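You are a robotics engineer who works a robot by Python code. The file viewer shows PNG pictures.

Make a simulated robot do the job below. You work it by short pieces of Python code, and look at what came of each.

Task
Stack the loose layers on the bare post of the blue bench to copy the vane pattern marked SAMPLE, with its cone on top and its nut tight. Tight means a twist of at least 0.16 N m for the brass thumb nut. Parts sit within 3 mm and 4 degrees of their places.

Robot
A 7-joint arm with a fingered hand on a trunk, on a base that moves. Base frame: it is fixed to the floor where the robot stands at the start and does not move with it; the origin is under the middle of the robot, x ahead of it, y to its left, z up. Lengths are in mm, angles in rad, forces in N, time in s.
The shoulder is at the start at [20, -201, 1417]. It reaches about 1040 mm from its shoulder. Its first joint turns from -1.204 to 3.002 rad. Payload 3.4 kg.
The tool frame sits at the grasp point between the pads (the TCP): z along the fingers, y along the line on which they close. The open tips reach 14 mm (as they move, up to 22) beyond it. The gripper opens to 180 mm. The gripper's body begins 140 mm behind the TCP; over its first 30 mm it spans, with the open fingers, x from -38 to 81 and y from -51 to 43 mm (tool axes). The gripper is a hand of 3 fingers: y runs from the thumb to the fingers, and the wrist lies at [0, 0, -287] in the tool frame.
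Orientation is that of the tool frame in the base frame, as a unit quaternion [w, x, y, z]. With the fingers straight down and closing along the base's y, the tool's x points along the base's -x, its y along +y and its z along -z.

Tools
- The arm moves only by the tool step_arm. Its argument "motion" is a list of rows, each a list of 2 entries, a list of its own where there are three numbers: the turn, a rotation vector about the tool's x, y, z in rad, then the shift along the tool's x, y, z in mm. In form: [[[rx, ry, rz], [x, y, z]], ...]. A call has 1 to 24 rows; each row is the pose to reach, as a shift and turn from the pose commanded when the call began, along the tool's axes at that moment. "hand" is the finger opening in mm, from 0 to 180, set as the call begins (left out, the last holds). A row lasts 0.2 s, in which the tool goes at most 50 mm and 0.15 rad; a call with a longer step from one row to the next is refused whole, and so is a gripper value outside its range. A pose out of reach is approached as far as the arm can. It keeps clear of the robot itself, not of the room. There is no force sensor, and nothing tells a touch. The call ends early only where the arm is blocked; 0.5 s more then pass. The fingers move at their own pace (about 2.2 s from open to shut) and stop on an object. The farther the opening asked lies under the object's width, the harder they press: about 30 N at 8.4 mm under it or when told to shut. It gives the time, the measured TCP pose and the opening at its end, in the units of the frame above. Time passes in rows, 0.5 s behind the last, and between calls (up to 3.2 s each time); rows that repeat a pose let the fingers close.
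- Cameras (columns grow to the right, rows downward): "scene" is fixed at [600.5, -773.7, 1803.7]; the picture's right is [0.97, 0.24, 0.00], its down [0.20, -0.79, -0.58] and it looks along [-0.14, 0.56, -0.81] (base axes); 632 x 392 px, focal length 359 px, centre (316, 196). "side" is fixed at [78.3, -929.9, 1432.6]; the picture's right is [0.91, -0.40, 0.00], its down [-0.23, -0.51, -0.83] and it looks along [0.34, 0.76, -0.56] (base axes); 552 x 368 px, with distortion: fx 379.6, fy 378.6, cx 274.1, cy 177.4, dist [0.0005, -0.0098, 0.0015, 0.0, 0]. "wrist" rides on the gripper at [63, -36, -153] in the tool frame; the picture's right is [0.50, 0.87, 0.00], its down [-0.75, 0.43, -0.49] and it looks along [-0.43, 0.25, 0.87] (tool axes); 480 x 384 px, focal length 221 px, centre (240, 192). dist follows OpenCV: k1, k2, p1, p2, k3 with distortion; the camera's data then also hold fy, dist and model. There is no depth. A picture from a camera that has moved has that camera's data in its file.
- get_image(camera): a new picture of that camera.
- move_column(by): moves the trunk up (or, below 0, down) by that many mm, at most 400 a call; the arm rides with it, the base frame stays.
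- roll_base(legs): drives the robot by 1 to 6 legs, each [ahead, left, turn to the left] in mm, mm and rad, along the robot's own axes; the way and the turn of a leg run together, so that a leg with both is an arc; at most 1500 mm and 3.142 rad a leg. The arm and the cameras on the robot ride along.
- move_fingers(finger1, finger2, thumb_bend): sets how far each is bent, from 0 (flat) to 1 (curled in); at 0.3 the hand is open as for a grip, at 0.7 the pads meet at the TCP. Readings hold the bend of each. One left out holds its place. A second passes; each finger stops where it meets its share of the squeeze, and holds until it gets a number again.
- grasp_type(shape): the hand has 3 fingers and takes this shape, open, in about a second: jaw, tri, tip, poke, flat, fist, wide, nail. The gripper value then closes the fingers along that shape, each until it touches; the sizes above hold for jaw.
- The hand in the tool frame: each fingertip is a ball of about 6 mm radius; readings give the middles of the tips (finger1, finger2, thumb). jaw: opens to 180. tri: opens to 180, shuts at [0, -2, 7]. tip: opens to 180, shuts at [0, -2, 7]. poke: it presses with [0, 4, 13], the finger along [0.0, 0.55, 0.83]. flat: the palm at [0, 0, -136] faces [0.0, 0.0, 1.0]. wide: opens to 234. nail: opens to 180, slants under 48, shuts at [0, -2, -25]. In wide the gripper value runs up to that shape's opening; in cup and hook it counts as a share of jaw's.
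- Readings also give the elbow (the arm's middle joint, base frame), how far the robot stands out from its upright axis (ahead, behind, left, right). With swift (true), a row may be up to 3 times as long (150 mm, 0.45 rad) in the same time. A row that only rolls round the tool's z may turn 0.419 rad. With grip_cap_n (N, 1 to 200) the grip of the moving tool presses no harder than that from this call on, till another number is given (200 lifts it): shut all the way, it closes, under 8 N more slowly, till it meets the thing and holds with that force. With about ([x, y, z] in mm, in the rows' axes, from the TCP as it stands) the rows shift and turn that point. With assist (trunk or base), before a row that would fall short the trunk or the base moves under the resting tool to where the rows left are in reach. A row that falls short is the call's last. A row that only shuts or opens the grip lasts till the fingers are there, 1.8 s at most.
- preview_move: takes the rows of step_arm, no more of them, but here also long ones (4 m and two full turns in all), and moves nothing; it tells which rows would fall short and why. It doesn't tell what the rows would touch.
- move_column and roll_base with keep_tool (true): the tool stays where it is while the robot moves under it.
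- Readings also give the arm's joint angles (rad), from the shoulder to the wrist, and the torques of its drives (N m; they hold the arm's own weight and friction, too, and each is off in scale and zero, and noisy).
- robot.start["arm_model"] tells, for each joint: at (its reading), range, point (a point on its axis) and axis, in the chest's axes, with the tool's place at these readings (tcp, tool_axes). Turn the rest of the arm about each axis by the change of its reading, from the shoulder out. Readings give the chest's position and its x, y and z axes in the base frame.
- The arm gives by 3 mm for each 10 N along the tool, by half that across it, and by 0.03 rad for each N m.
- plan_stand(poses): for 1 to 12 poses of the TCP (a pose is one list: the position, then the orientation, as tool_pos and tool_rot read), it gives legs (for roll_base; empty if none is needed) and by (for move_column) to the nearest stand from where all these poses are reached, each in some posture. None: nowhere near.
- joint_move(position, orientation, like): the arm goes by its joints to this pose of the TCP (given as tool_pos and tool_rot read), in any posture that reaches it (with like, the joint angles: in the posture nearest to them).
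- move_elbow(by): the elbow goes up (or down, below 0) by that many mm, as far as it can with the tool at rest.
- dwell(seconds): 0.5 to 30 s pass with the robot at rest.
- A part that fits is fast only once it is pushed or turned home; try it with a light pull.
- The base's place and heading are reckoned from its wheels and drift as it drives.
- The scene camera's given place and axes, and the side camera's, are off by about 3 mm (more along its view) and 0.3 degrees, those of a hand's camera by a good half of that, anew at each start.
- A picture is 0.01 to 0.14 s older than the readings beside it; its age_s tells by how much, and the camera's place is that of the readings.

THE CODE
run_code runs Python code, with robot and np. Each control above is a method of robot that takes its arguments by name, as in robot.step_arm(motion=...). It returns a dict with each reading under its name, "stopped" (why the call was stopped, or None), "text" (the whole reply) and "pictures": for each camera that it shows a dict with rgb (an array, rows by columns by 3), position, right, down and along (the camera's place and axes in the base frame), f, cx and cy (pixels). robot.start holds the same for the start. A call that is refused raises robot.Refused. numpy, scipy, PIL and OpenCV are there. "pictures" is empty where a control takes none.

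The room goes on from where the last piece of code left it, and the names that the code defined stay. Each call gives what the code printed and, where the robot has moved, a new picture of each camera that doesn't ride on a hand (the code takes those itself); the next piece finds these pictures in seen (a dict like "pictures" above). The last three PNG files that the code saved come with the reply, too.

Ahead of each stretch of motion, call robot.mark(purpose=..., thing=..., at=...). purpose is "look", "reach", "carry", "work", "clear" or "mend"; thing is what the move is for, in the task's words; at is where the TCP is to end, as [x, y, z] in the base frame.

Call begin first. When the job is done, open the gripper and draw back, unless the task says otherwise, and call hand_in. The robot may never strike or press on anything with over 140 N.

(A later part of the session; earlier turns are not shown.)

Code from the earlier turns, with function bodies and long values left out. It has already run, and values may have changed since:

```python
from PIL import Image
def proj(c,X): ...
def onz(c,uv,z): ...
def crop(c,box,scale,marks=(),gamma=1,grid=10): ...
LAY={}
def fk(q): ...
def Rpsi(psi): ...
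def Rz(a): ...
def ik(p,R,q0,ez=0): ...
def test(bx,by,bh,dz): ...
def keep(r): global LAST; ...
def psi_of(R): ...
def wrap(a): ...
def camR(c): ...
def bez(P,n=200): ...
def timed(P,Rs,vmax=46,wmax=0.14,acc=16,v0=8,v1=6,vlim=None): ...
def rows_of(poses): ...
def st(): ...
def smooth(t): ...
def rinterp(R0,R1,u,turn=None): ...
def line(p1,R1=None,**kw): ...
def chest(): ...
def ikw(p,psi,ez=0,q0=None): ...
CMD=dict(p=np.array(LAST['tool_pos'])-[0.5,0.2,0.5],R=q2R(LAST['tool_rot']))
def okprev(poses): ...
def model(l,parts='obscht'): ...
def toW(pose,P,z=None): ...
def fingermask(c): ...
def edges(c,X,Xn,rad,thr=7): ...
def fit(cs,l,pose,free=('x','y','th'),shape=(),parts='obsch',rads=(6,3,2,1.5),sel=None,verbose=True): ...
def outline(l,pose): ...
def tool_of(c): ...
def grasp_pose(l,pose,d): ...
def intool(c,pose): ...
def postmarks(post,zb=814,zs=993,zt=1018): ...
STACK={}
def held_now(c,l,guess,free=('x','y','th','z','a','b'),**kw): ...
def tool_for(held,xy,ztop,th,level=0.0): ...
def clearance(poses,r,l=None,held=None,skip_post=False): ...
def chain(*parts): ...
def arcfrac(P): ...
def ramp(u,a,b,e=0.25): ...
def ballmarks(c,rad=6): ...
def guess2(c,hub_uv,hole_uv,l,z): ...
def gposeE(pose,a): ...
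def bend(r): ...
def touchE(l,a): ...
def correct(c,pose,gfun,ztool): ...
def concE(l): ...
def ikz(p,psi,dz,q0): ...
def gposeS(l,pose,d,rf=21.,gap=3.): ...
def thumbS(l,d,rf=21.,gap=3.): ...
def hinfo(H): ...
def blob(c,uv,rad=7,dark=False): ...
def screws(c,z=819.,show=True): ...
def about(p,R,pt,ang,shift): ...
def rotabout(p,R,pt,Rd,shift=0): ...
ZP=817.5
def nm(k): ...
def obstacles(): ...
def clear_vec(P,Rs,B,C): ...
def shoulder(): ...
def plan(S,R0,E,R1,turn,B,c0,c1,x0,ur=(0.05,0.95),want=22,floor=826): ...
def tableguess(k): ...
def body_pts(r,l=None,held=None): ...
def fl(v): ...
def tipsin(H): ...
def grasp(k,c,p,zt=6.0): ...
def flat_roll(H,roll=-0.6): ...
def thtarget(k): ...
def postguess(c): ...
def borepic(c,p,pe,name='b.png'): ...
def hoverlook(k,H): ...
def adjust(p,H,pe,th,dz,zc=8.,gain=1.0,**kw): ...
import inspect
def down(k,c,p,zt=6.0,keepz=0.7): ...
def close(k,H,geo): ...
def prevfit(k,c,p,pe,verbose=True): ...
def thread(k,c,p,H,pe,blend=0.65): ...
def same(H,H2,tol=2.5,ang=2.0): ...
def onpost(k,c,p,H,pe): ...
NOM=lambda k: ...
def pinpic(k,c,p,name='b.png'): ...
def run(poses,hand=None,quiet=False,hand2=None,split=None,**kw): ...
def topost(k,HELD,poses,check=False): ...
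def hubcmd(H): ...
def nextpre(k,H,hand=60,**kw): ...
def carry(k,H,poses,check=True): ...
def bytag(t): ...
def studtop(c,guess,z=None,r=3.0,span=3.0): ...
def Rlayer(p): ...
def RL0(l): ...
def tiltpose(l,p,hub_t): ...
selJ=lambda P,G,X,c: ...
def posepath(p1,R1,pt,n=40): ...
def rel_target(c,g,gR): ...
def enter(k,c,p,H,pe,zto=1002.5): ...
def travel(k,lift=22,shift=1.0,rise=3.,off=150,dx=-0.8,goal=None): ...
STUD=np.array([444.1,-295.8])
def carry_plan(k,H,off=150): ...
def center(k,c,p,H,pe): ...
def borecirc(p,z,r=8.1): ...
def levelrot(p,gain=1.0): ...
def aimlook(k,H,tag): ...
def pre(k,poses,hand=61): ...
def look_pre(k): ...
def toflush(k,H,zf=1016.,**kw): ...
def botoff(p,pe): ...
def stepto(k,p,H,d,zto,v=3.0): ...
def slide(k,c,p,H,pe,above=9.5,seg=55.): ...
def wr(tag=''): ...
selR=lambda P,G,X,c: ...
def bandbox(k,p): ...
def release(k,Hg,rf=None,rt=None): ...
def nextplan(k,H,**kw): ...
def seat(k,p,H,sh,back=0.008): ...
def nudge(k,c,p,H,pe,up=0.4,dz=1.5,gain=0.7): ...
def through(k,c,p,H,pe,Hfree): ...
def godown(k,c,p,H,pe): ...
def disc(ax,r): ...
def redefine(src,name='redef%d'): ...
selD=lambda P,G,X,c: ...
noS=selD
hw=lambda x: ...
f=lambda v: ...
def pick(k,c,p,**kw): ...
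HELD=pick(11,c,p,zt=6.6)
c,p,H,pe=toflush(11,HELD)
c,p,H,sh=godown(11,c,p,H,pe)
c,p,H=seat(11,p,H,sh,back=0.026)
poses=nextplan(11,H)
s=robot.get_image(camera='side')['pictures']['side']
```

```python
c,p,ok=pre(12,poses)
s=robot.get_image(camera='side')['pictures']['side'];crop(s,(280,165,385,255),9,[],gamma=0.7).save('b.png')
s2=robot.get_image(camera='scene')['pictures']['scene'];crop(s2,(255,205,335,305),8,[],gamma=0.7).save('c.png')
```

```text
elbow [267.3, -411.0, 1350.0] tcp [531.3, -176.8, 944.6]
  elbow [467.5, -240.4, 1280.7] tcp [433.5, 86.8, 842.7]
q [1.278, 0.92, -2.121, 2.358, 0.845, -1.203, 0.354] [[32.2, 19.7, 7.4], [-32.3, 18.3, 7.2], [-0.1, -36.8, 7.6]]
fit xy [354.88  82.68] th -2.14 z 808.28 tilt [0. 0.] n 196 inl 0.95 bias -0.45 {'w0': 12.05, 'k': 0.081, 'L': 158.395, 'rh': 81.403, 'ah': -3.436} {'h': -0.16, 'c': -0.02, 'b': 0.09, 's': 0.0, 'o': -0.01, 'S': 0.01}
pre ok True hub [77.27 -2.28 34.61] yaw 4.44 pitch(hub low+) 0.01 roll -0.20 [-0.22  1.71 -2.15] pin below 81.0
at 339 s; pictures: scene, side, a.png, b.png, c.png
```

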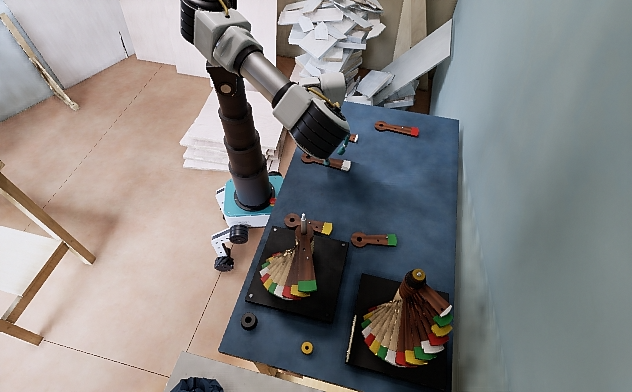

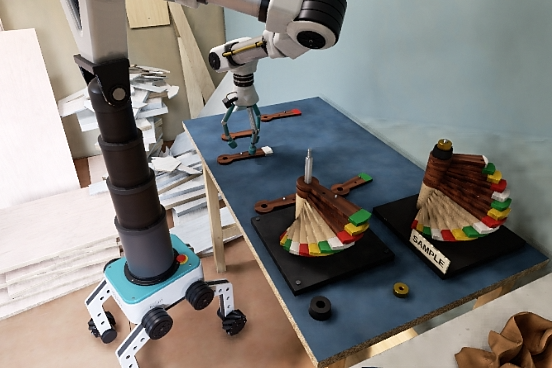

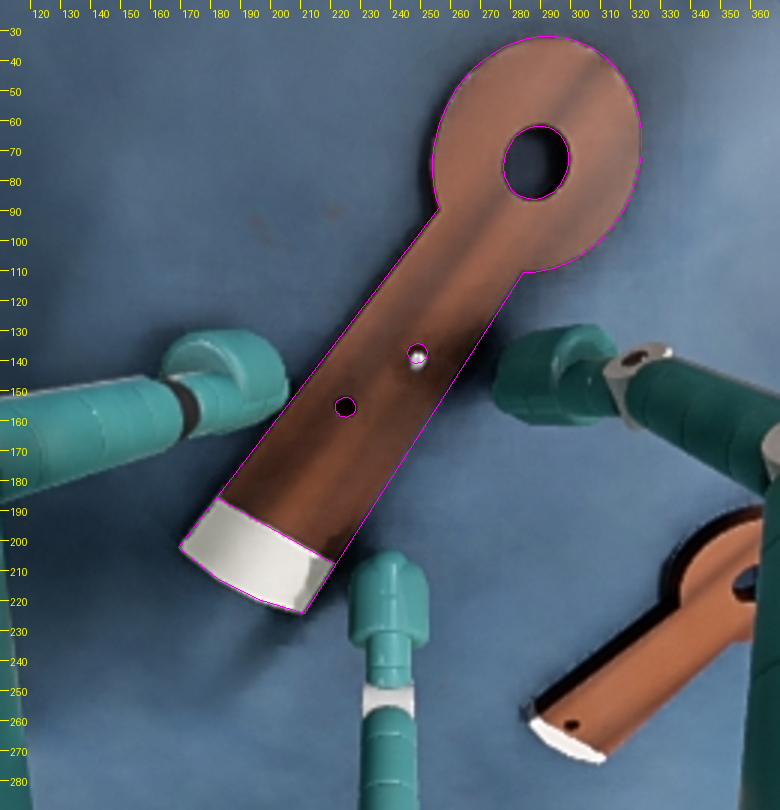

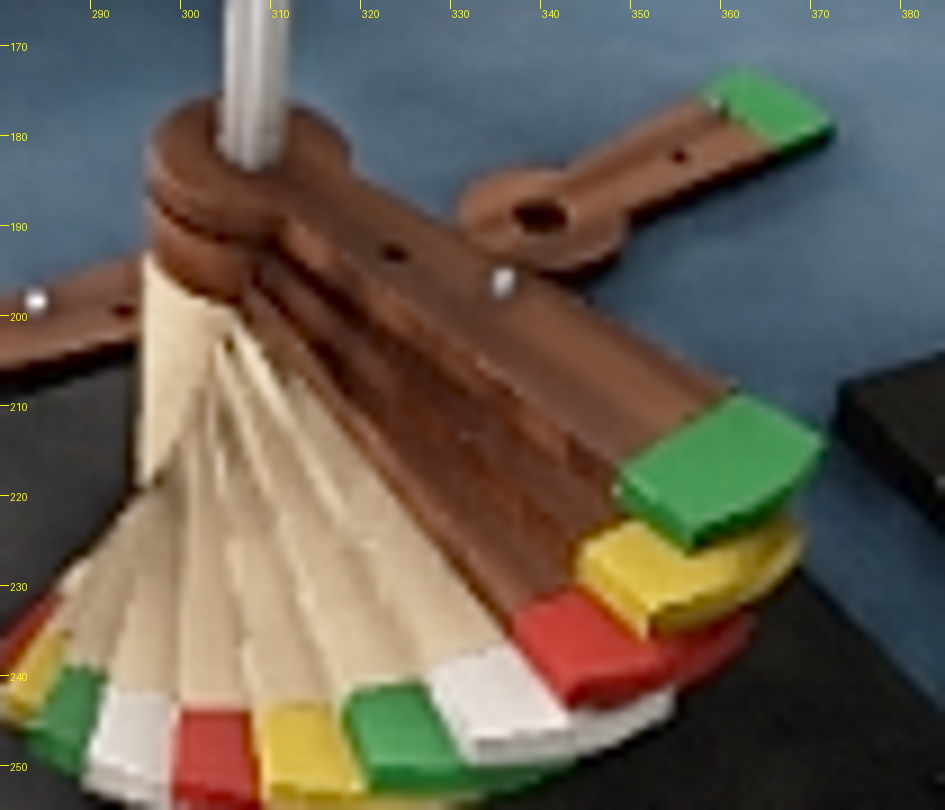

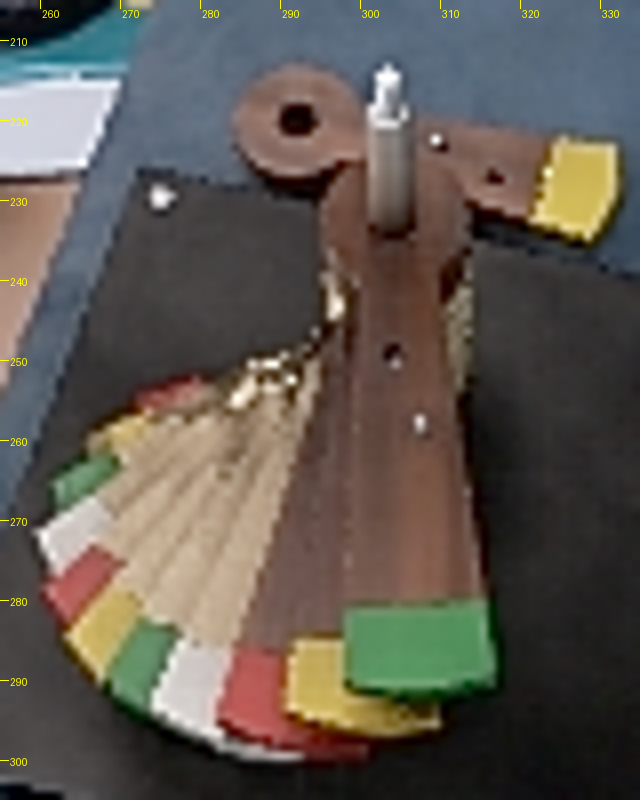

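```python
HC=np.array([444.55,-295.5])
HELD=pick(12,c,p,zt=6.6)
c,p,H,pe=toflush(12,HELD)
c,p,H,sh=godown(12,c,p,H,pe)
c,p,H=seat(12,p,H,sh,back=0.014)
```

```text
free 7.421458846911058
fit xy [354.41  82.07] th -2.16 z 808.78 tilt [0. 0.] n 192 inl 0.97 bias -0.48 {} {'h': -0.18, 'c': 0.07, 'b': 0.16, 's': -0.02, 'o': -0.03, 'S': -0.01}
low hub [75.91 -2.6   6.26] yaw 4.44 pitch(hub low+) 0.10 roll -0.14 [[41.8, 25.6, -1.3], [106.3, 29.2, -1.2], [78.4, -28.2, -1.4]] err [-0.22  1.71 -2.15] -> [-0.69  0.59 -1.49]
t 341.5 pos [430.5  86.7 814.4] err [-0.36 -0.42 -1.98] psi -177.71 roterr(deg) [-0.11 -0.   -0.11] w 39.1
   tips [[31.9, 24.4, 6.9], [-33.2, 23.3, 7.1], [-0.2, -20.0, 7.4]] q [1.243, 0.894, -2.154, 2.302, 0.794, -1.157, 0.367] tq [13.52, 3.54, 6.42, 4.28, -0.82, 0.27, -0.02]
fit xy [354.59  92.52] th -2.13 z 809.44 tilt [-0.53  0.3 ] n 171 inl 0.96 bias -0.52 {} {'h': -0.22, 'c': -0.02, 'b': 0.1, 's': 0.02, 'o': -0.0, 'S': 0.0}
grip hub [75.27  7.9   5.91] yaw 4.40 pitch(hub low+) -0.21 roll 0.43 [[42.0, 19.8, -0.7], [107.0, 23.7, -0.6], [77.4, -22.0, -1.4]]
fit xy [354.99  92.93] th -1.94 z 829.39 tilt [-1.5   0.21] n 111 inl 0.95 bias -0.41 {} {'h': -0.32, 'c': -0.11, 'b': 0.05, 'o': -0.15, 's': 0.13}
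lift hub [75.4   8.43  6.22] yaw 4.27 pitch(hub low+) -0.16 roll 1.37 [[42.2, 19.2, -0.1], [105.9, 24.5, 0.2], [77.4, -21.1, -1.0]] elbow [469.8, -238.4, 1276.9]
turn -63.55622833260476
len 540 pen 0.0 minclear 19.0 zmax 1058
15
elbow [105.2, -428.2, 1341.1] q [1.723, 2.107, -1.77, 2.229, 1.454, -1.548, -0.04]
hover hub [75.02  8.33  6.36] yaw 4.17 pitch(hub low+) 0.06 roll 1.30 tilt [-0.51 -0.49] err [ 0.11  1.66 -0.8 ] hub->stud [-0.75 -1.04] z 1038.6
prev heading now -70.05, at release -72.24
Traceback (most recent call last):
  File "code130", line 3, in <module>
    c,p,H,pe=toflush(12,HELD)
             ~~~~~~~^^^^^^^^^
  File "code101", line 8, in toflush
    assert abs(wrap(q[2]-STACK[k-1][2]))<0.03,'prev moved'
           ^^^^^^^^^^^^^^^^^^^^^^^^^^^^^^^^^^
AssertionError: prev moved
at 347 s; pictures: scene, side, a.png, b.png
```

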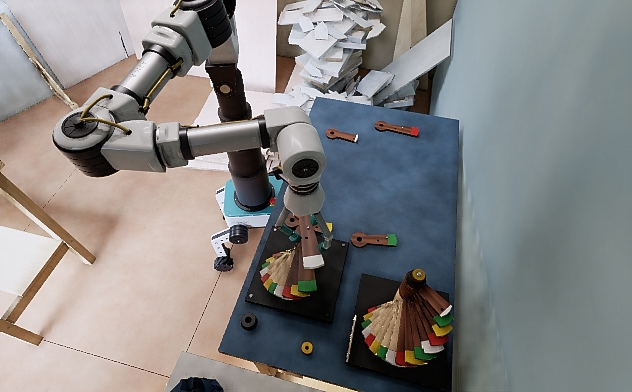

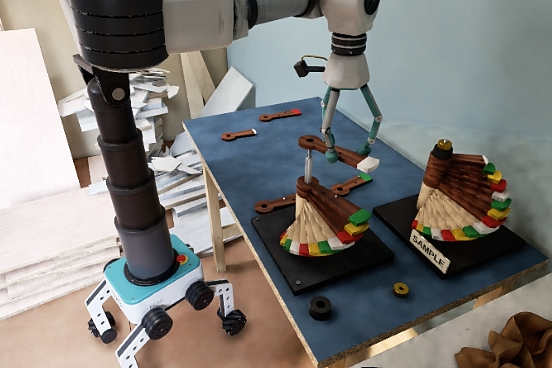

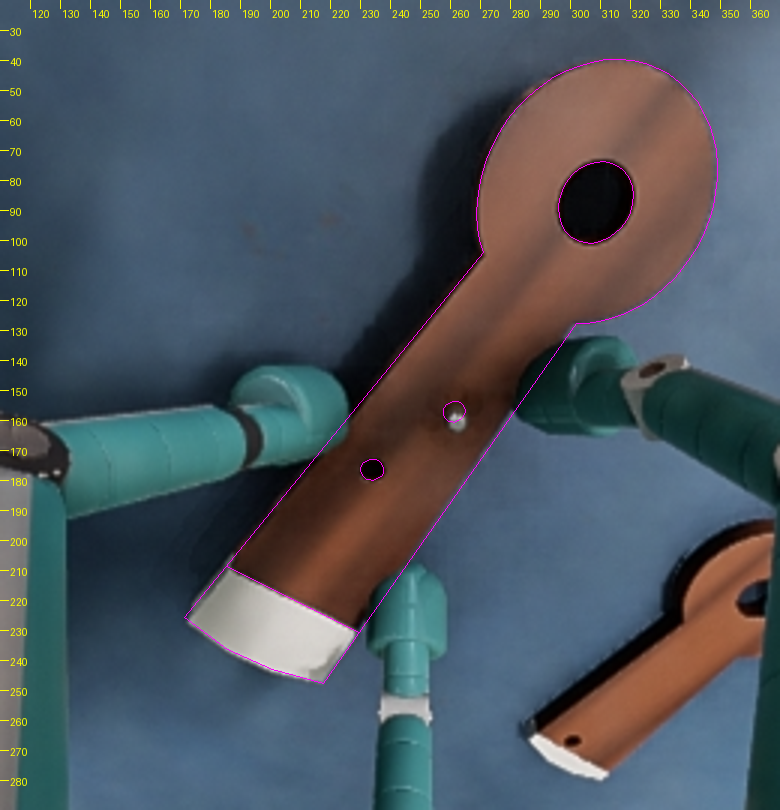

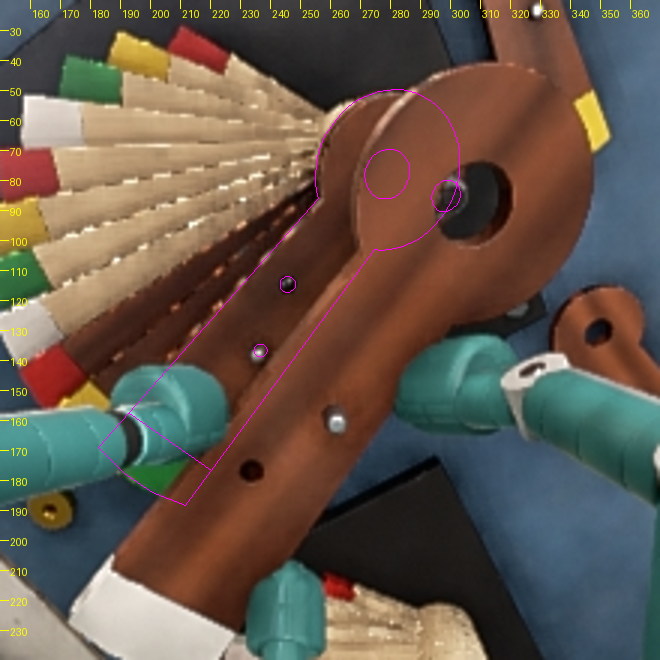

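```python
def hover2flush(k,c,p,H2,zf=1016.):
    d=0.75*(HC-hubcmd(H2)[:2])+0.25*(STUD-p[:2])
    run(adjust(p,H2,p[:2]+d,thtarget(k),zf-p[3],zc=7),quiet=True)
    c,p,H3,pe=aimlook(k,H2,'flush')
    assert same(H2,H3,1.5,1.2),'flush'
    return c,p,H3,pe
def pinhead(k,c,pe):
    """heading of layer k from its pin's head, against the post's axis"""
    q=STACK[k];l=LAY[k];zp=q[3]-np.sin(q[5])*l['rp']+5.3
    a=q[2]+np.radians(3.5);g=np.r_[pe+l['rp']*np.array([np.cos(a),np.sin(a)]),zp];u=proj(c,g)
    x0,y0=int(u[0])-5,int(u[1])-5;P=c['rgb'][y0:y0+11,x0:x0+11].astype(float);w=np.clip(P[...,2]-0.72*P[...,0]-12,0,None)**1.0
    w=np.clip(w-0.25*w.max(),0,None);Y,X=np.mgrid[y0:y0+11,x0:x0+11]+0.5;b=np.array([(w*X).sum(),(w*Y).sum()])/w.sum()
    W=onz(c,b,zp)[:2]-pe;th=np.arctan2(W[1],W[0])-np.radians(3.5)
    print('pin of',k,'px',b,'guess',u,'r %.1f'%np.linalg.norm(W),'heading %.2f'%np.degrees(th),'stored %.2f'%np.degrees(q[2]))
    crop(c,(x0-25,y0-30,x0+35,y0+25),9,[np.r_[W+pe,zp]],gamma=0.7).save('b.png')
    return th
for k_,t_ in ((8,'flush9'),(9,'flush10'),(10,'flush11')):
    cc=bytag(t_);pinhead(k_,cc,studtop(cc,STUD)[0])
c=bytag('hover12');p,H,_=held_now(c,LAY[12],HELD,sel=noS,verbose=False)
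c,p,H,pe=hover2flush(12,c,p,H)
th=pinhead(11,c,pe)
```

```text
pin of 8 px [247.85 113.62] guess [247.47 114.49] r 50.3 heading -94.18 stored -93.86
pin of 9 px [233.59 133.66] guess [234.55 133.62] r 78.8 heading -87.26 stored -86.60
pin of 10 px [250.36 118.31] guess [250.71 117.62] r 53.8 heading -78.52 stored -78.70
adjust [-0.14  0.47] 0.12 -22.6
flush hub [75.    8.16  5.99] yaw 4.01 pitch(hub low+) -0.12 roll 1.10 z 1017.3 tilt [-0.32 -0.3 ] r 2.73 bot->stud [0.03 0.14] e [-0.21  0.38] hubcmd [ 444.2 -296.1]
pin of 11 px [234.63 142.5 ] guess [235.39 142.76] r 81.3 heading -72.86 stored -72.24
at 348 s; pictures: scene, side, c.png, b.png
```

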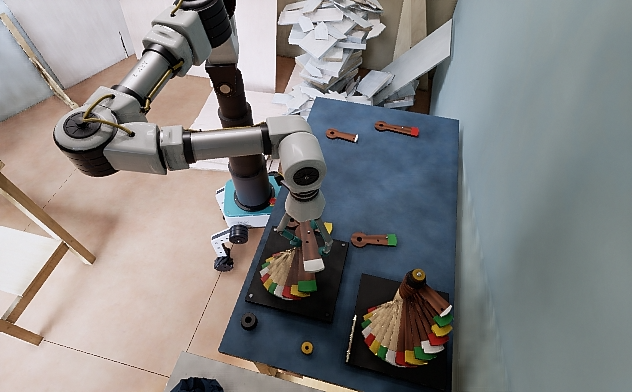

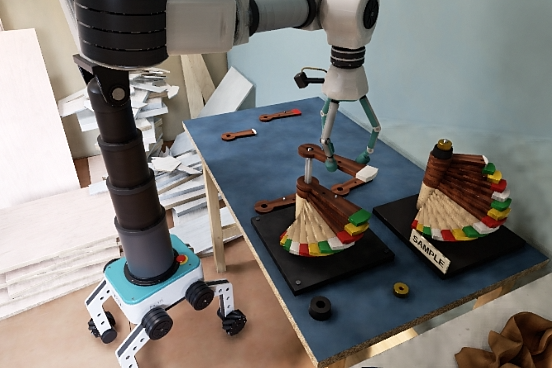

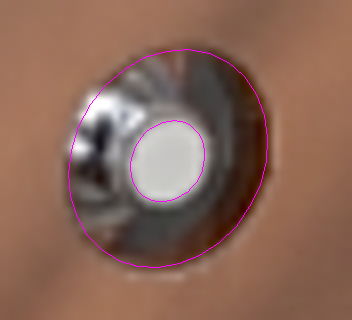

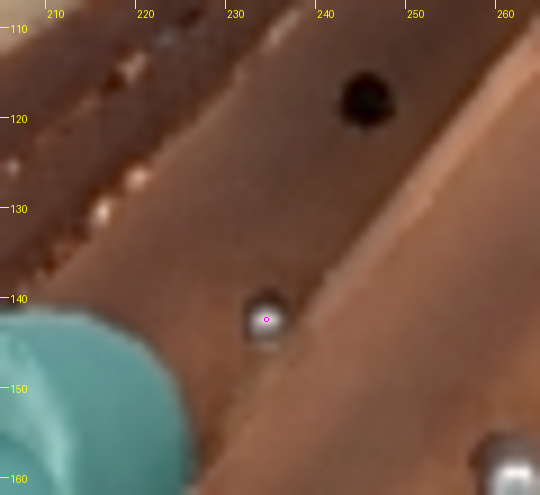

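```python
STACK[11][2]=np.radians(-72.45)
def toflush(k,H,zf=1016.,**kw):
    poses=carry_plan(k,H,**kw);print(len(poses));run(poses,quiet=True);print('elbow',LAST['elbow'],'q',LAST['joint angles'])
    c=wr('hover%d'%k);p,H2,_=held_now(c,LAY[k],H,sel=noS,verbose=False);e=tool_of(c)[0]-CMD['p']
    print('hover',hinfo(H2),'tilt',np.degrees(p[4:]),'err',e,'hub->stud',STUD-p[:2],'z',p[3].round(1))
    assert same(H,H2,2.5,2.0) and np.linalg.norm(STUD-p[:2])<4.5,'hover'
    c,p,H3,pe=hover2flush(k,c,p,H2,zf)
    th=pinhead(k-1,c,pe)+np.radians(0.35)
    assert abs(wrap(th-STACK[k-1][2]))<0.03,'prev moved'
    STACK[k-1][2]=0.5*(STACK[k-1][2]+th)
    return c,p,H3,pe
c,p,H,sh=godown(12,c,p,H,pe)
c,p,H=seat(12,p,H,sh,back=0.014)
```

```text
cent hub [74.91  8.18  6.08] yaw 3.99 pitch(hub low+) -0.15 roll 1.05 z 1007.6 tilt [-0.16 -0.17] r 2.99 bot->stud [0.49 0.95] e [-0.41 -0.26] hubcmd [ 444.27 -296.17]
probe hub [74.41  8.73  3.64] yaw 4.20 pitch(hub low+) -1.70 roll 1.34 z 1003.9 tilt [-0.18  1.4 ] r 2.89 bot->stud [ 0.   -0.53] e [-0.98  0.55] hubcmd [ 445.21 -295.85]
nudge [-0.01 -0.36]
nudge hub [74.82  9.21  6.07] yaw 4.58 pitch(hub low+) -0.19 roll 2.78 z 999.8 tilt [-1.67 -0.04] r 2.94 bot->stud [-0.26 -0.42] e [-0.71  0.58] hubcmd [ 445.48 -295.61]
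slide z 974.5 hub [74.85  9.05  5.68] yaw 4.54 pitch(hub low+) -0.48 roll 2.52 D [ 0.03 -0.16 -0.4 ] tilt [-1.41  0.15] hubcmd [ 445.09 -295.87] dth 0.08
slide z 948.3 hub [74.88  8.09  4.91] yaw 3.90 pitch(hub low+) -0.87 roll 1.84 D [ 0.03 -0.96 -0.77] tilt [-0.8   0.54] hubcmd [ 444.14 -296.32] dth -0.54
seat dz 8.9 extra 0.2 th -65.08 -> -65.62 -> -66.00 pitch 0.54 -> 2.94
seat hub [74.93  8.21  4.75] yaw 3.58 pitch(hub low+) -0.41 roll 1.95 D [ 0.05  0.12 -0.16] tilt [-0.7   2.33] z-want 2.90 nom-th -0.40 [[33.2, 24.6, 6.6], [-33.0, 25.2, 7.1], [-0.5, -18.2, 6.0]]
at 355 s; pictures: scene, side, c.png, b.png, a.png
```

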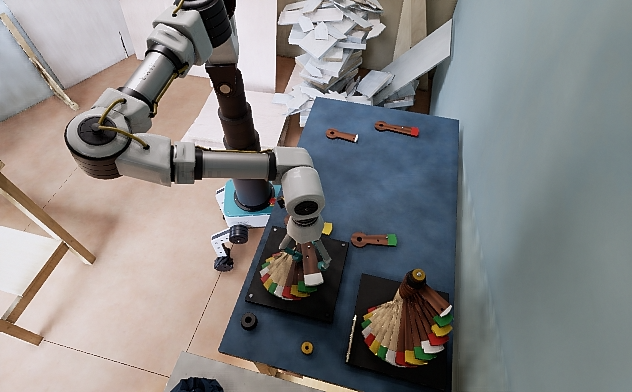

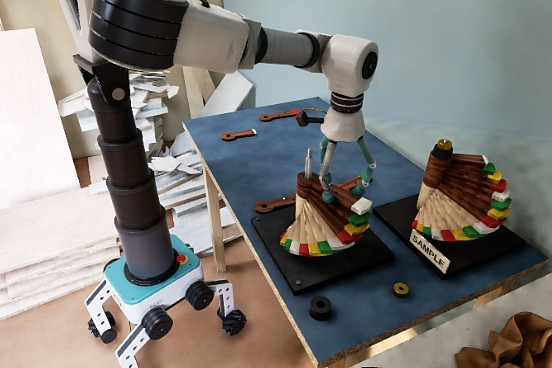

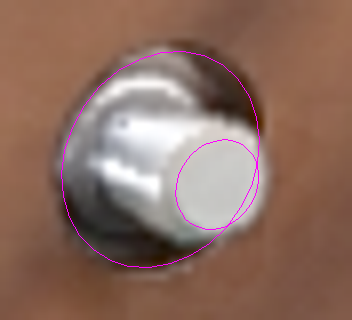

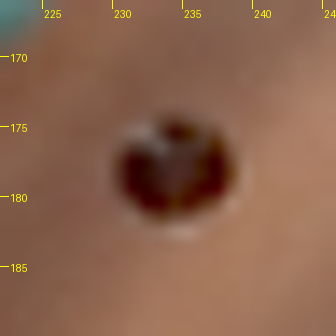

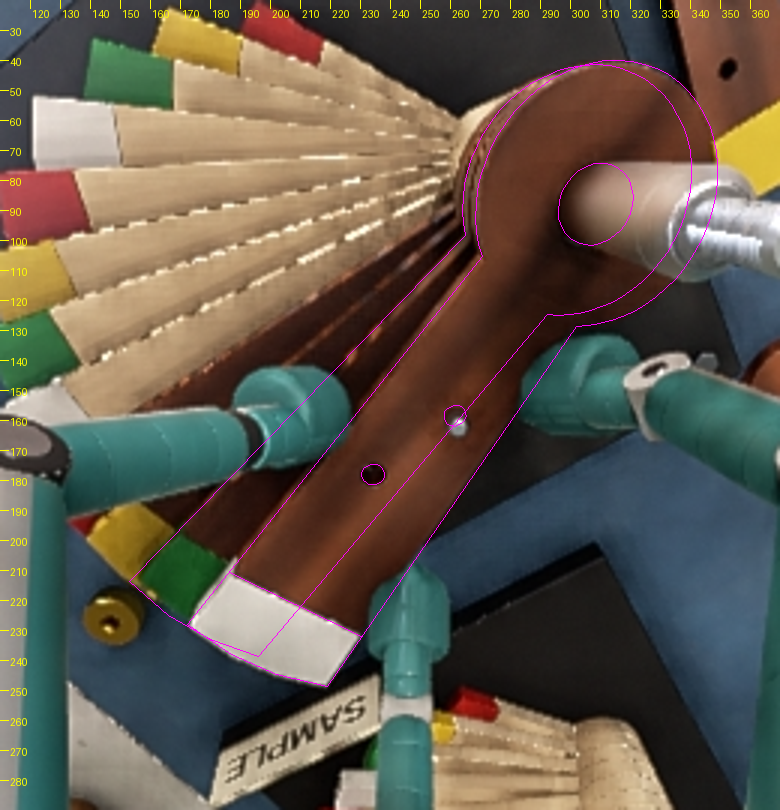

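```python
run([(CMD['p']-[0,0,1.8],CMD['R'])],quiet=True)
c=wr('seat12b');p,H2,_=held_now(c,LAY[12],H,sel=noS,verbose=False);print(hinfo(H2),p[3]-ZP-120,np.degrees(p[4:]));H=H2
redefine(inspect.getsource(seat).replace("zt=ZP+10*k+0.7+0.6*","zt=ZP+10*k+0.0+0.6*"))
poses=nextplan(12,H)
s=robot.get_image(camera='side')['pictures']['side'];crop(s,(280,160,385,255),8,[],gamma=0.7).save('a.png')
```

```text
hub [75.02  8.21  4.65] yaw 3.46 pitch(hub low+) -0.33 roll 2.50 1.9613761965971435 [-1.18  2.28]
fit xy [ 445.27 -295.75] th -64.95 z 942.55 tilt [-3.44  2.72] n 93 inl 0.84 bias -0.45 {} {'h': -0.29, 'c': -0.09, 'b': 0.16, 'o': -0.02, 's': -0.0}
RELEASED 12 rf 53.0 z-want 5.05 nom-th -1.05 tilt [-3.44  2.72] hub [74.49  8.36  0.54] yaw 2.91 pitch(hub low+) -0.62 roll 4.54
  gaps [-0.   0.   9.1]
Traceback (most recent call last):
  File "code133", line 4, in <module>
    poses=nextplan(12,H)
  File "code106", line 19, in nextplan
    c,p,H,g=release(k,H)
            ~~~~~~~^^^^^
AssertionError: not flat
at 357 s; pictures: scene, side, b.png, c.png
```

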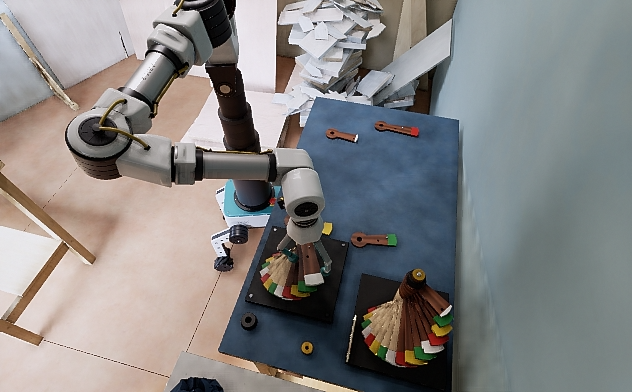

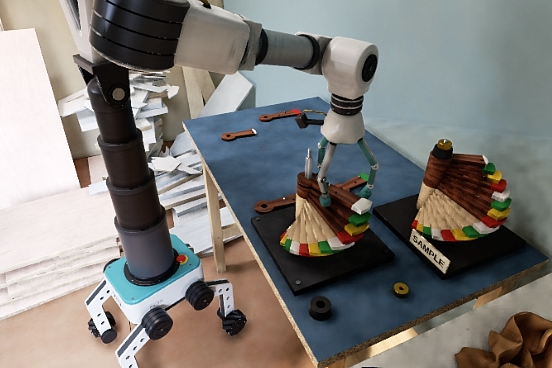

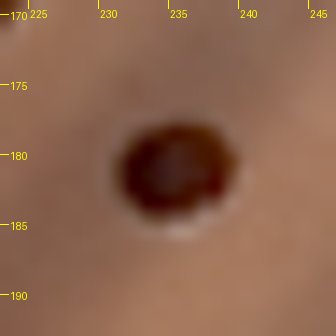

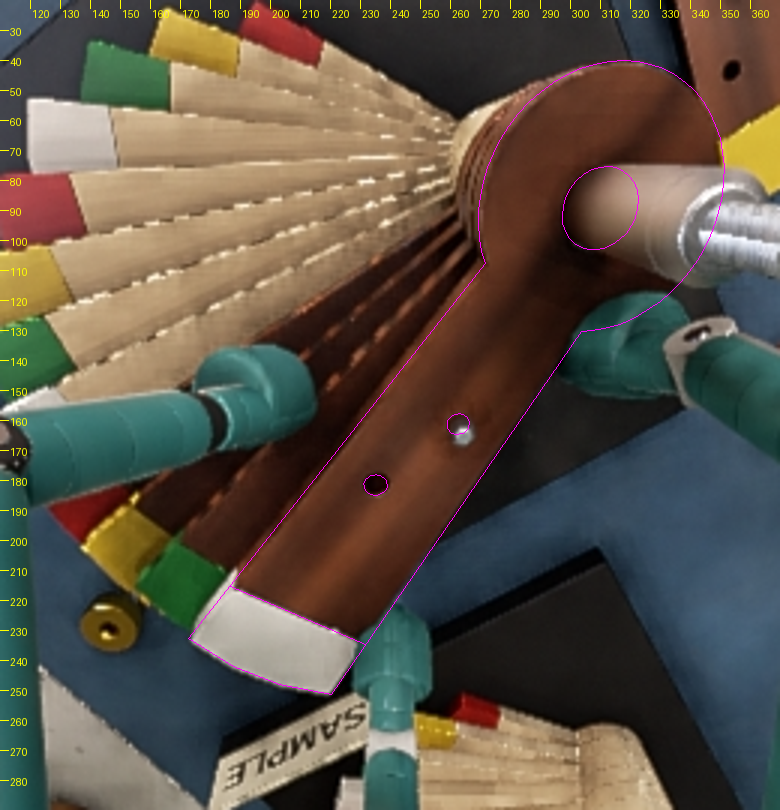

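```python
st()
c=wr('rel12b');p,_=fit(c,LAY[12],STACK[12],('x','y','th','z','a','b'),sel=noS)
s=robot.get_image(camera='side')['pictures']['side'];crop(s,(285,155,385,245),11,[],gamma=0.65).save('a.png')
ims=[]
for t in ('seat10','rel10','seat11','rel11','seat12','seat12b','rel12b','rel8'):
    cc=bytag(t);u={'10':(236,174),'11':(257,148),'12':(234,179),'2b':(235,180),'l8':(239,171)}[t[-2:]]
    ims.append(crop(cc,(u[0]-8,u[1]-8,u[0]+8,u[1]+8),16,[],gamma=0.45,grid=0))
W=ims[0].width;im=Image.new('RGB',(W*4,W*2))
for i,x in enumerate(ims): im.paste(x,((i%4)*W,(i//4)*W))
im.save('b.png')
a=crop(bytag('seat12b'),(115,150,265,265),5,[],gamma=0.7);b=crop(c,(115,150,265,265),5,[],gamma=0.7)
im=Image.new('RGB',(a.width*2,a.height));im.paste(a,(0,0));im.paste(b,(a.width,0));im.save('c.png')
for t in ('slide12_1','seat12','seat12b','rel12'): x=bytag(t)['st'];print(t,x['tool_pos'],x['joint torques'],x['joint angles'])
```

```text
t 356.7 pos [ 471.9 -364.7  940.1] err [ 0.17  1.88 -0.46] psi 117.86 roterr(deg) [-0.19  0.06 -0.08] w 57.7
   tips [[46.1, 26.7, 7.9], [-48.2, 29.7, 7.2], [-0.2, -29.4, 7.0]] q [1.688, 2.051, -2.046, 2.119, 1.354, -1.264, -0.049] tq [-1.17, -1.77, 9.27, 1.27, -0.78, -0.04, -0.02]
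fit xy [ 445.3  -295.71] th -64.94 z 942.60 tilt [-3.53  2.72] n 95 inl 0.81 bias -0.53 {} {'h': -0.33, 'c': -0.08, 'b': 0.11, 'o': -0.01, 's': -0.03}
slide12_1 [474.4, -363.8, 953.5] [-1.26, -1.91, 9.25, 1.76, -0.96, 0.09, -0.02] [1.689, 2.066, -2.023, 2.166, 1.311, -1.299, -0.026]
seat12 [473.6, -365.1, 943.2] [-1.32, -1.01, 7.94, 0.82, -0.29, -0.08, -0.03] [1.689, 2.054, -2.037, 2.122, 1.358, -1.274, -0.051]
seat12b [473.6, -365.2, 942.7] [-2.89, -1.72, 6.95, 0.81, -0.47, -0.09, -0.02] [1.689, 2.053, -2.039, 2.121, 1.358, -1.271, -0.052]
rel12 [471.9, -364.7, 940.1] [-1.17, -1.77, 9.27, 1.27, -0.78, -0.04, -0.02] [1.688, 2.051, -2.046, 2.119, 1.354, -1.264, -0.049]
at 357 s; pictures: a.png, b.png, c.png
```

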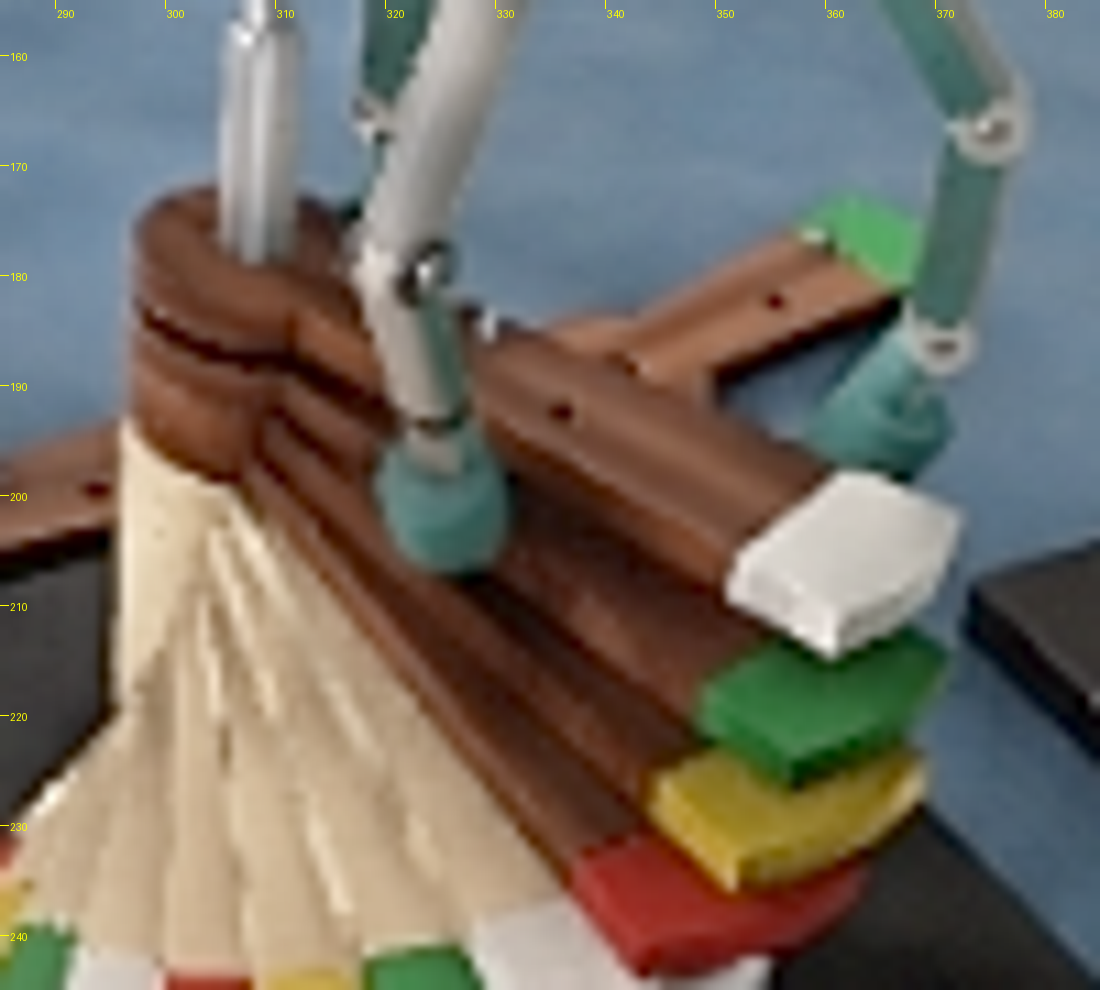

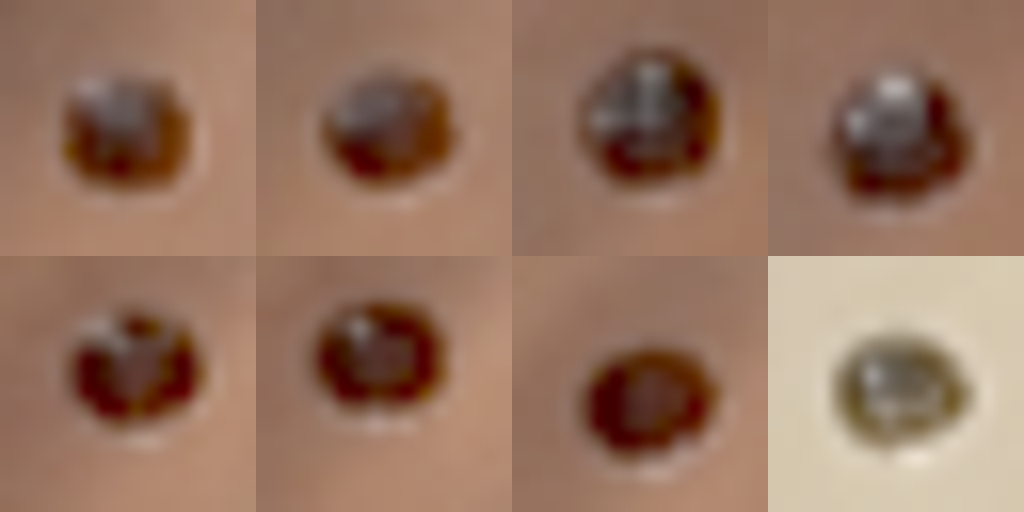

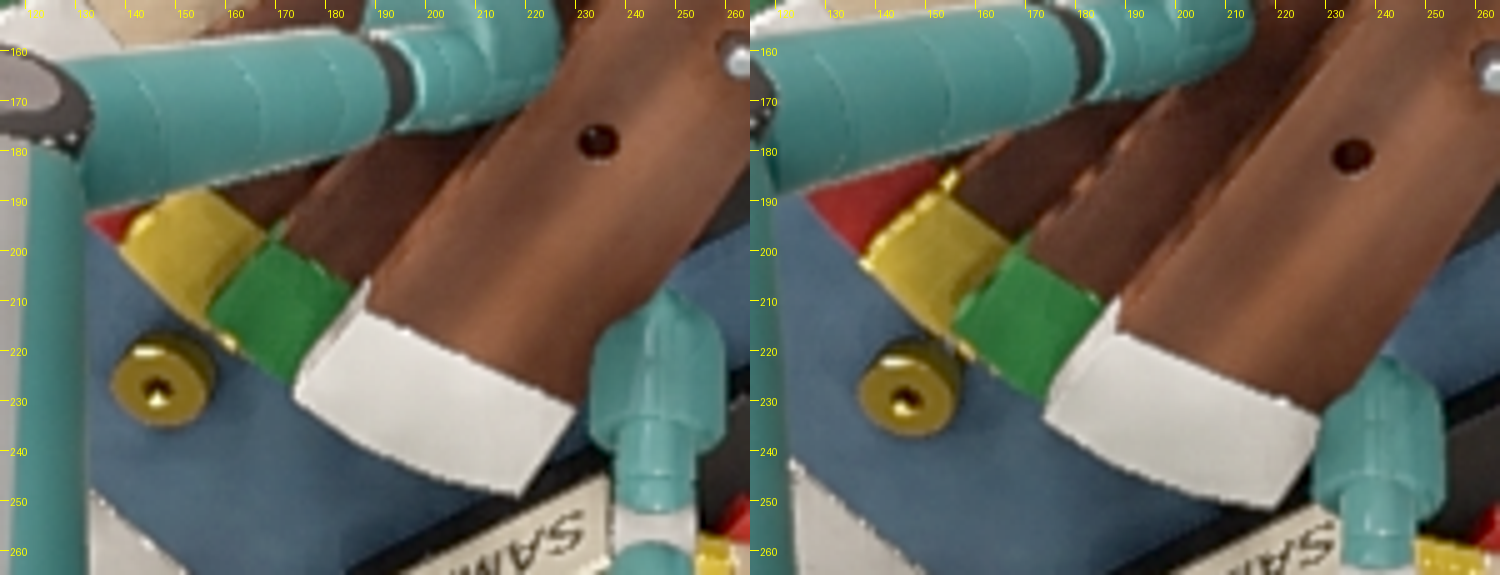

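```python
R=CMD['R'];S=CMD['p'].copy()
robot.mark(purpose='clear',thing=nm(12),at=fl(S+R[:,1]*4-R[:,0]*2))
run([(S+R[:,1]*2.5-R[:,0]*1.2+[0,0,0.3],R),(S+R[:,1]*4-R[:,0]*2+[0,0,1.0],R)])
def relook(k,tag='rel'):
    c=wr(tag+'%d'%k);g=STACK[k].copy();g[3]=ZP+10*k+2.5
    p,_=fit(c,LAY[k],g,('x','y','th','z','a','b'),sel=noS);H=intool(c,p)
    print('LIES',k,'z-want %.2f'%(p[3]-ZP-10*k),'nom-th %.2f'%np.degrees(wrap(NOM(k)-p[2])),'tilt',np.degrees(p[4:]),hinfo(H),tipsin(H))
    pinpic(k,c,p,'b.png');crop(c,(110,20,370,290),3,outline(LAY[k],p)).save('c.png')
    s=robot.get_image(camera='side')['pictures']['side'];crop(s,(285,145,385,245),8,[],gamma=0.65).save('a.png')
    return c,p,H
c,p,H=relook(12,'relc')
```

```text
t 357.7 pos [ 477.5 -364.1  941.4] err [ 1.3   2.38 -0.18] psi 117.86 roterr(deg) [-0.19  0.06 -0.08] w 57.5
   tips [[46.1, 26.7, 7.9], [-48.9, 28.4, 7.0], [-0.2, -29.4, 7.0]] q [1.689, 2.04, -2.042, 2.11, 1.361, -1.267, -0.049] tq [-0.16, -2.22, 9.52, 0.86, -0.69, -0.09, 0.02]
fit xy [ 445.53 -294.11] th -64.98 z 941.06 tilt [-4.05  2.2 ] n 100 inl 0.83 bias -0.22 {} {'h': -0.03, 'c': -0.09, 'b': 0.25, 'o': -0.03, 's': 0.01}
LIES 12 z-want 3.56 nom-th -1.02 tilt [-4.05  2.2 ] hub [76.83  4.97  2.72] yaw 2.97 pitch(hub low+) -0.08 roll 5.15 [[29.6, 23.7, -3.0], [124.4, 30.2, -1.4], [78.7, -29.8, -6.9]]
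at 358 s; pictures: scene, side, b.png, c.png, a.png
```

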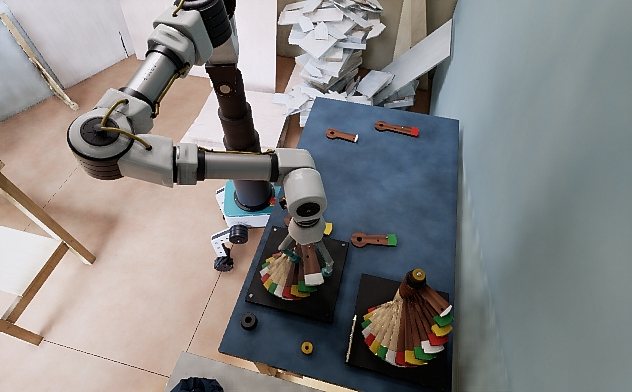

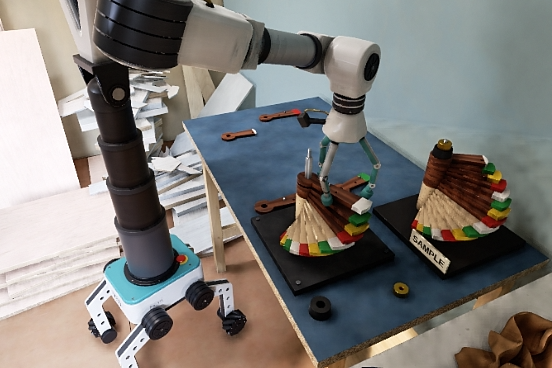

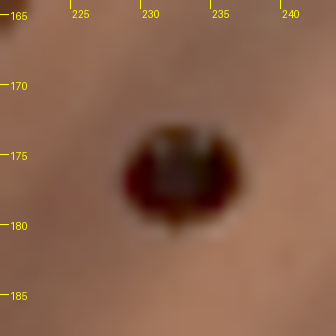

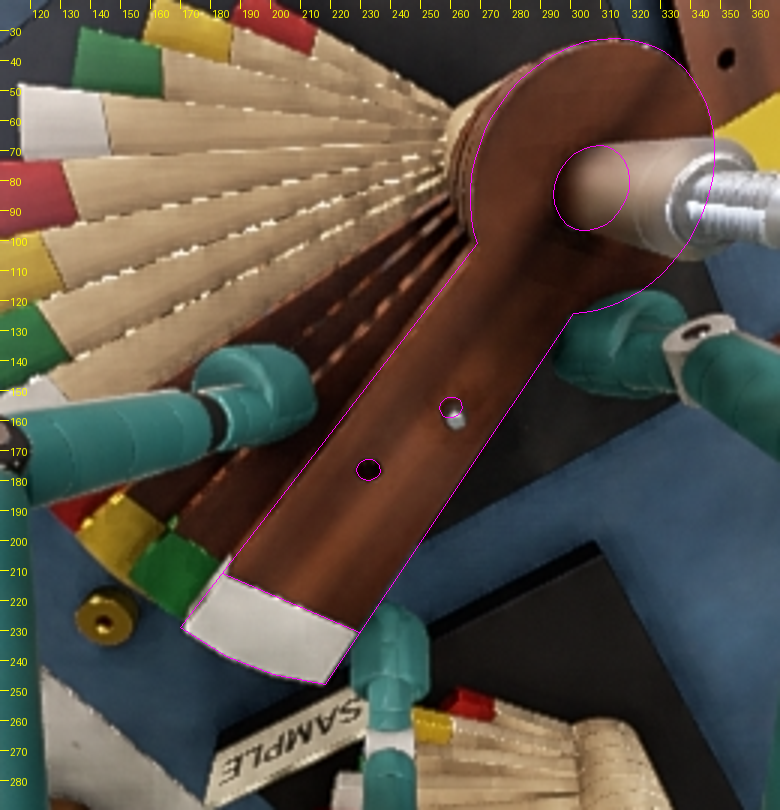

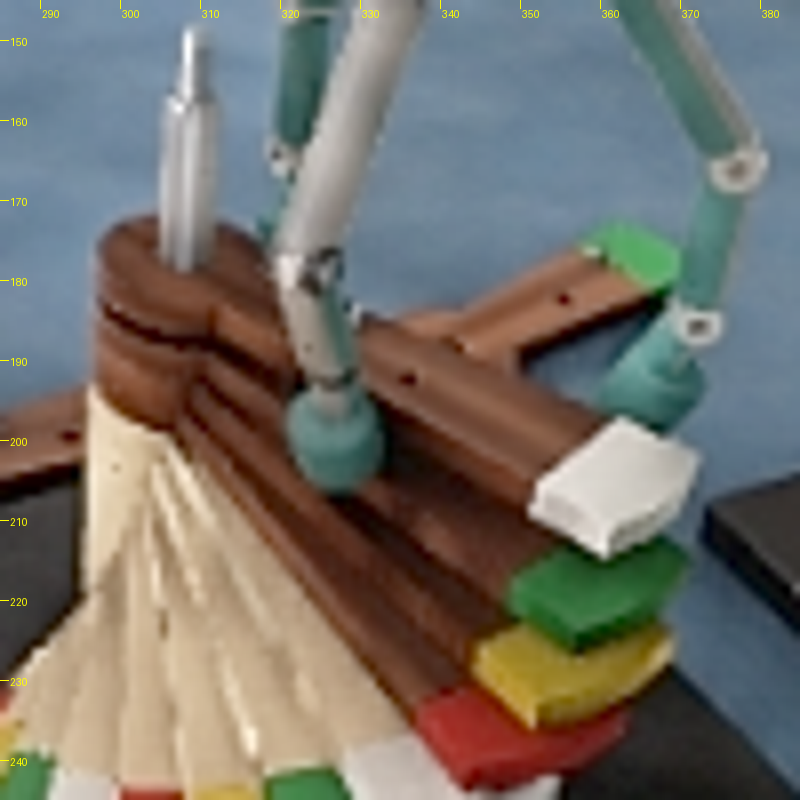

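```python
Rl=Rlayer(p);hub=np.array([p[0],p[1],p[3]]);t,Rm=tool_of(c);e=t-CMD['p'];th_t=np.array(LAST['fingertips'][2]);R=CMD['R'];S=CMD['p'].copy()
def thumb_at(x): return hub+Rl@np.array(x,float)-Rm@th_t-e*[1,1,0.5]
up=thumb_at([77,-29,8.5]);over=thumb_at([74,-4,9]);touch=thumb_at([74,-4,6]);
robot.mark(purpose='work',thing=nm(12),at=fl(touch-[0,0,3.5]))
P=chain(bez([S,up+[0,0,3],over+[0,0,3],touch],40),np.linspace(touch,touch-[0,0,3.5],8))
for q in P[::5]: print(np.round(Rl.T@(q+e+Rm@th_t-hub),1))
vl=np.r_[np.full(len(P)-12,9.),np.full(12,2.)]
PLAN=timed(P,[R]*len(P),vmax=9,acc=4,v0=4,v1=2,vlim=vl);print(len(PLAN))
```

```text
[ 78.7 -29.8  -6.9]
[ 78.  -28.5  -0.8]
[ 77.2 -25.4   3.7]
[ 76.3 -21.1   6.8]
[ 75.6 -16.3   8.5]
[ 74.9 -11.5   9.1]
[74.4 -7.5  8.6]
[74.1 -4.8  7.3]
[74.  -3.9  5.2]
[74.1 -3.8  2.7]
8
at 358 s; pictures: none, as the robot has not moved
```

```python
up=thumb_at([78,-30,14]);over=thumb_at([74,-4,14]);touch=thumb_at([74,-4,8.5])
P=chain(bez([S,up+[0,0,3],over+[0,0,3],touch],40),np.linspace(touch,touch-[0,0,4.5],8))
for q in P[::6]: print(np.round(Rl.T@(q+e+Rm@th_t-hub),1))
vl=np.r_[np.full(len(P)-10,10.),np.full(10,2.2)]
run(timed(P,[R]*len(P),vmax=10,acc=4,v0=4,v1=2,vlim=vl))
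c,p,H=relook(12,'press')
```

```text
[ 78.7 -29.8  -6.9]
[ 78.1 -28.3   2.4]
[ 77.3 -24.2   8.6]
[ 76.3 -18.6  12.1]
[ 75.3 -12.7  13.3]
[74.5 -7.6 12.5]
[74.1 -4.5 10. ]
[74.1 -3.8  6.2]
t 359.9 pos [ 501.6 -350.6  954.6] err [2.82 0.75 4.17] psi 118.01 roterr(deg) [-0.64  0.2   0.08] w 57.5
   tips [[46.1, 26.7, 7.9], [-48.9, 28.4, 7.0], [0.0, -28.1, 7.6]] q [1.71, 1.977, -2.026, 2.098, 1.381, -1.302, -0.005] tq [-1.84, -2.01, 5.01, 1.07, 0.58, 0.06, 0.01]
fit xy [ 445.8  -295.26] th -64.48 z 940.12 tilt [-4.64  3.15] n 108 inl 0.84 bias -0.47 {} {'o': 0.05, 'c': -0.01, 'b': 0.01, 's': -0.01}
LIES 12 z-want 2.62 nom-th -1.52 tilt [-4.64  3.15] hub [ 74.14 -23.24  14.29] yaw 2.59 pitch(hub low+) -1.30 roll 5.49 [[25.6, 50.3, 11.8], [120.4, 55.9, 15.5], [74.1, -2.3, 8.2]]
at 360 s; pictures: scene, side, b.png, c.png, a.png
```

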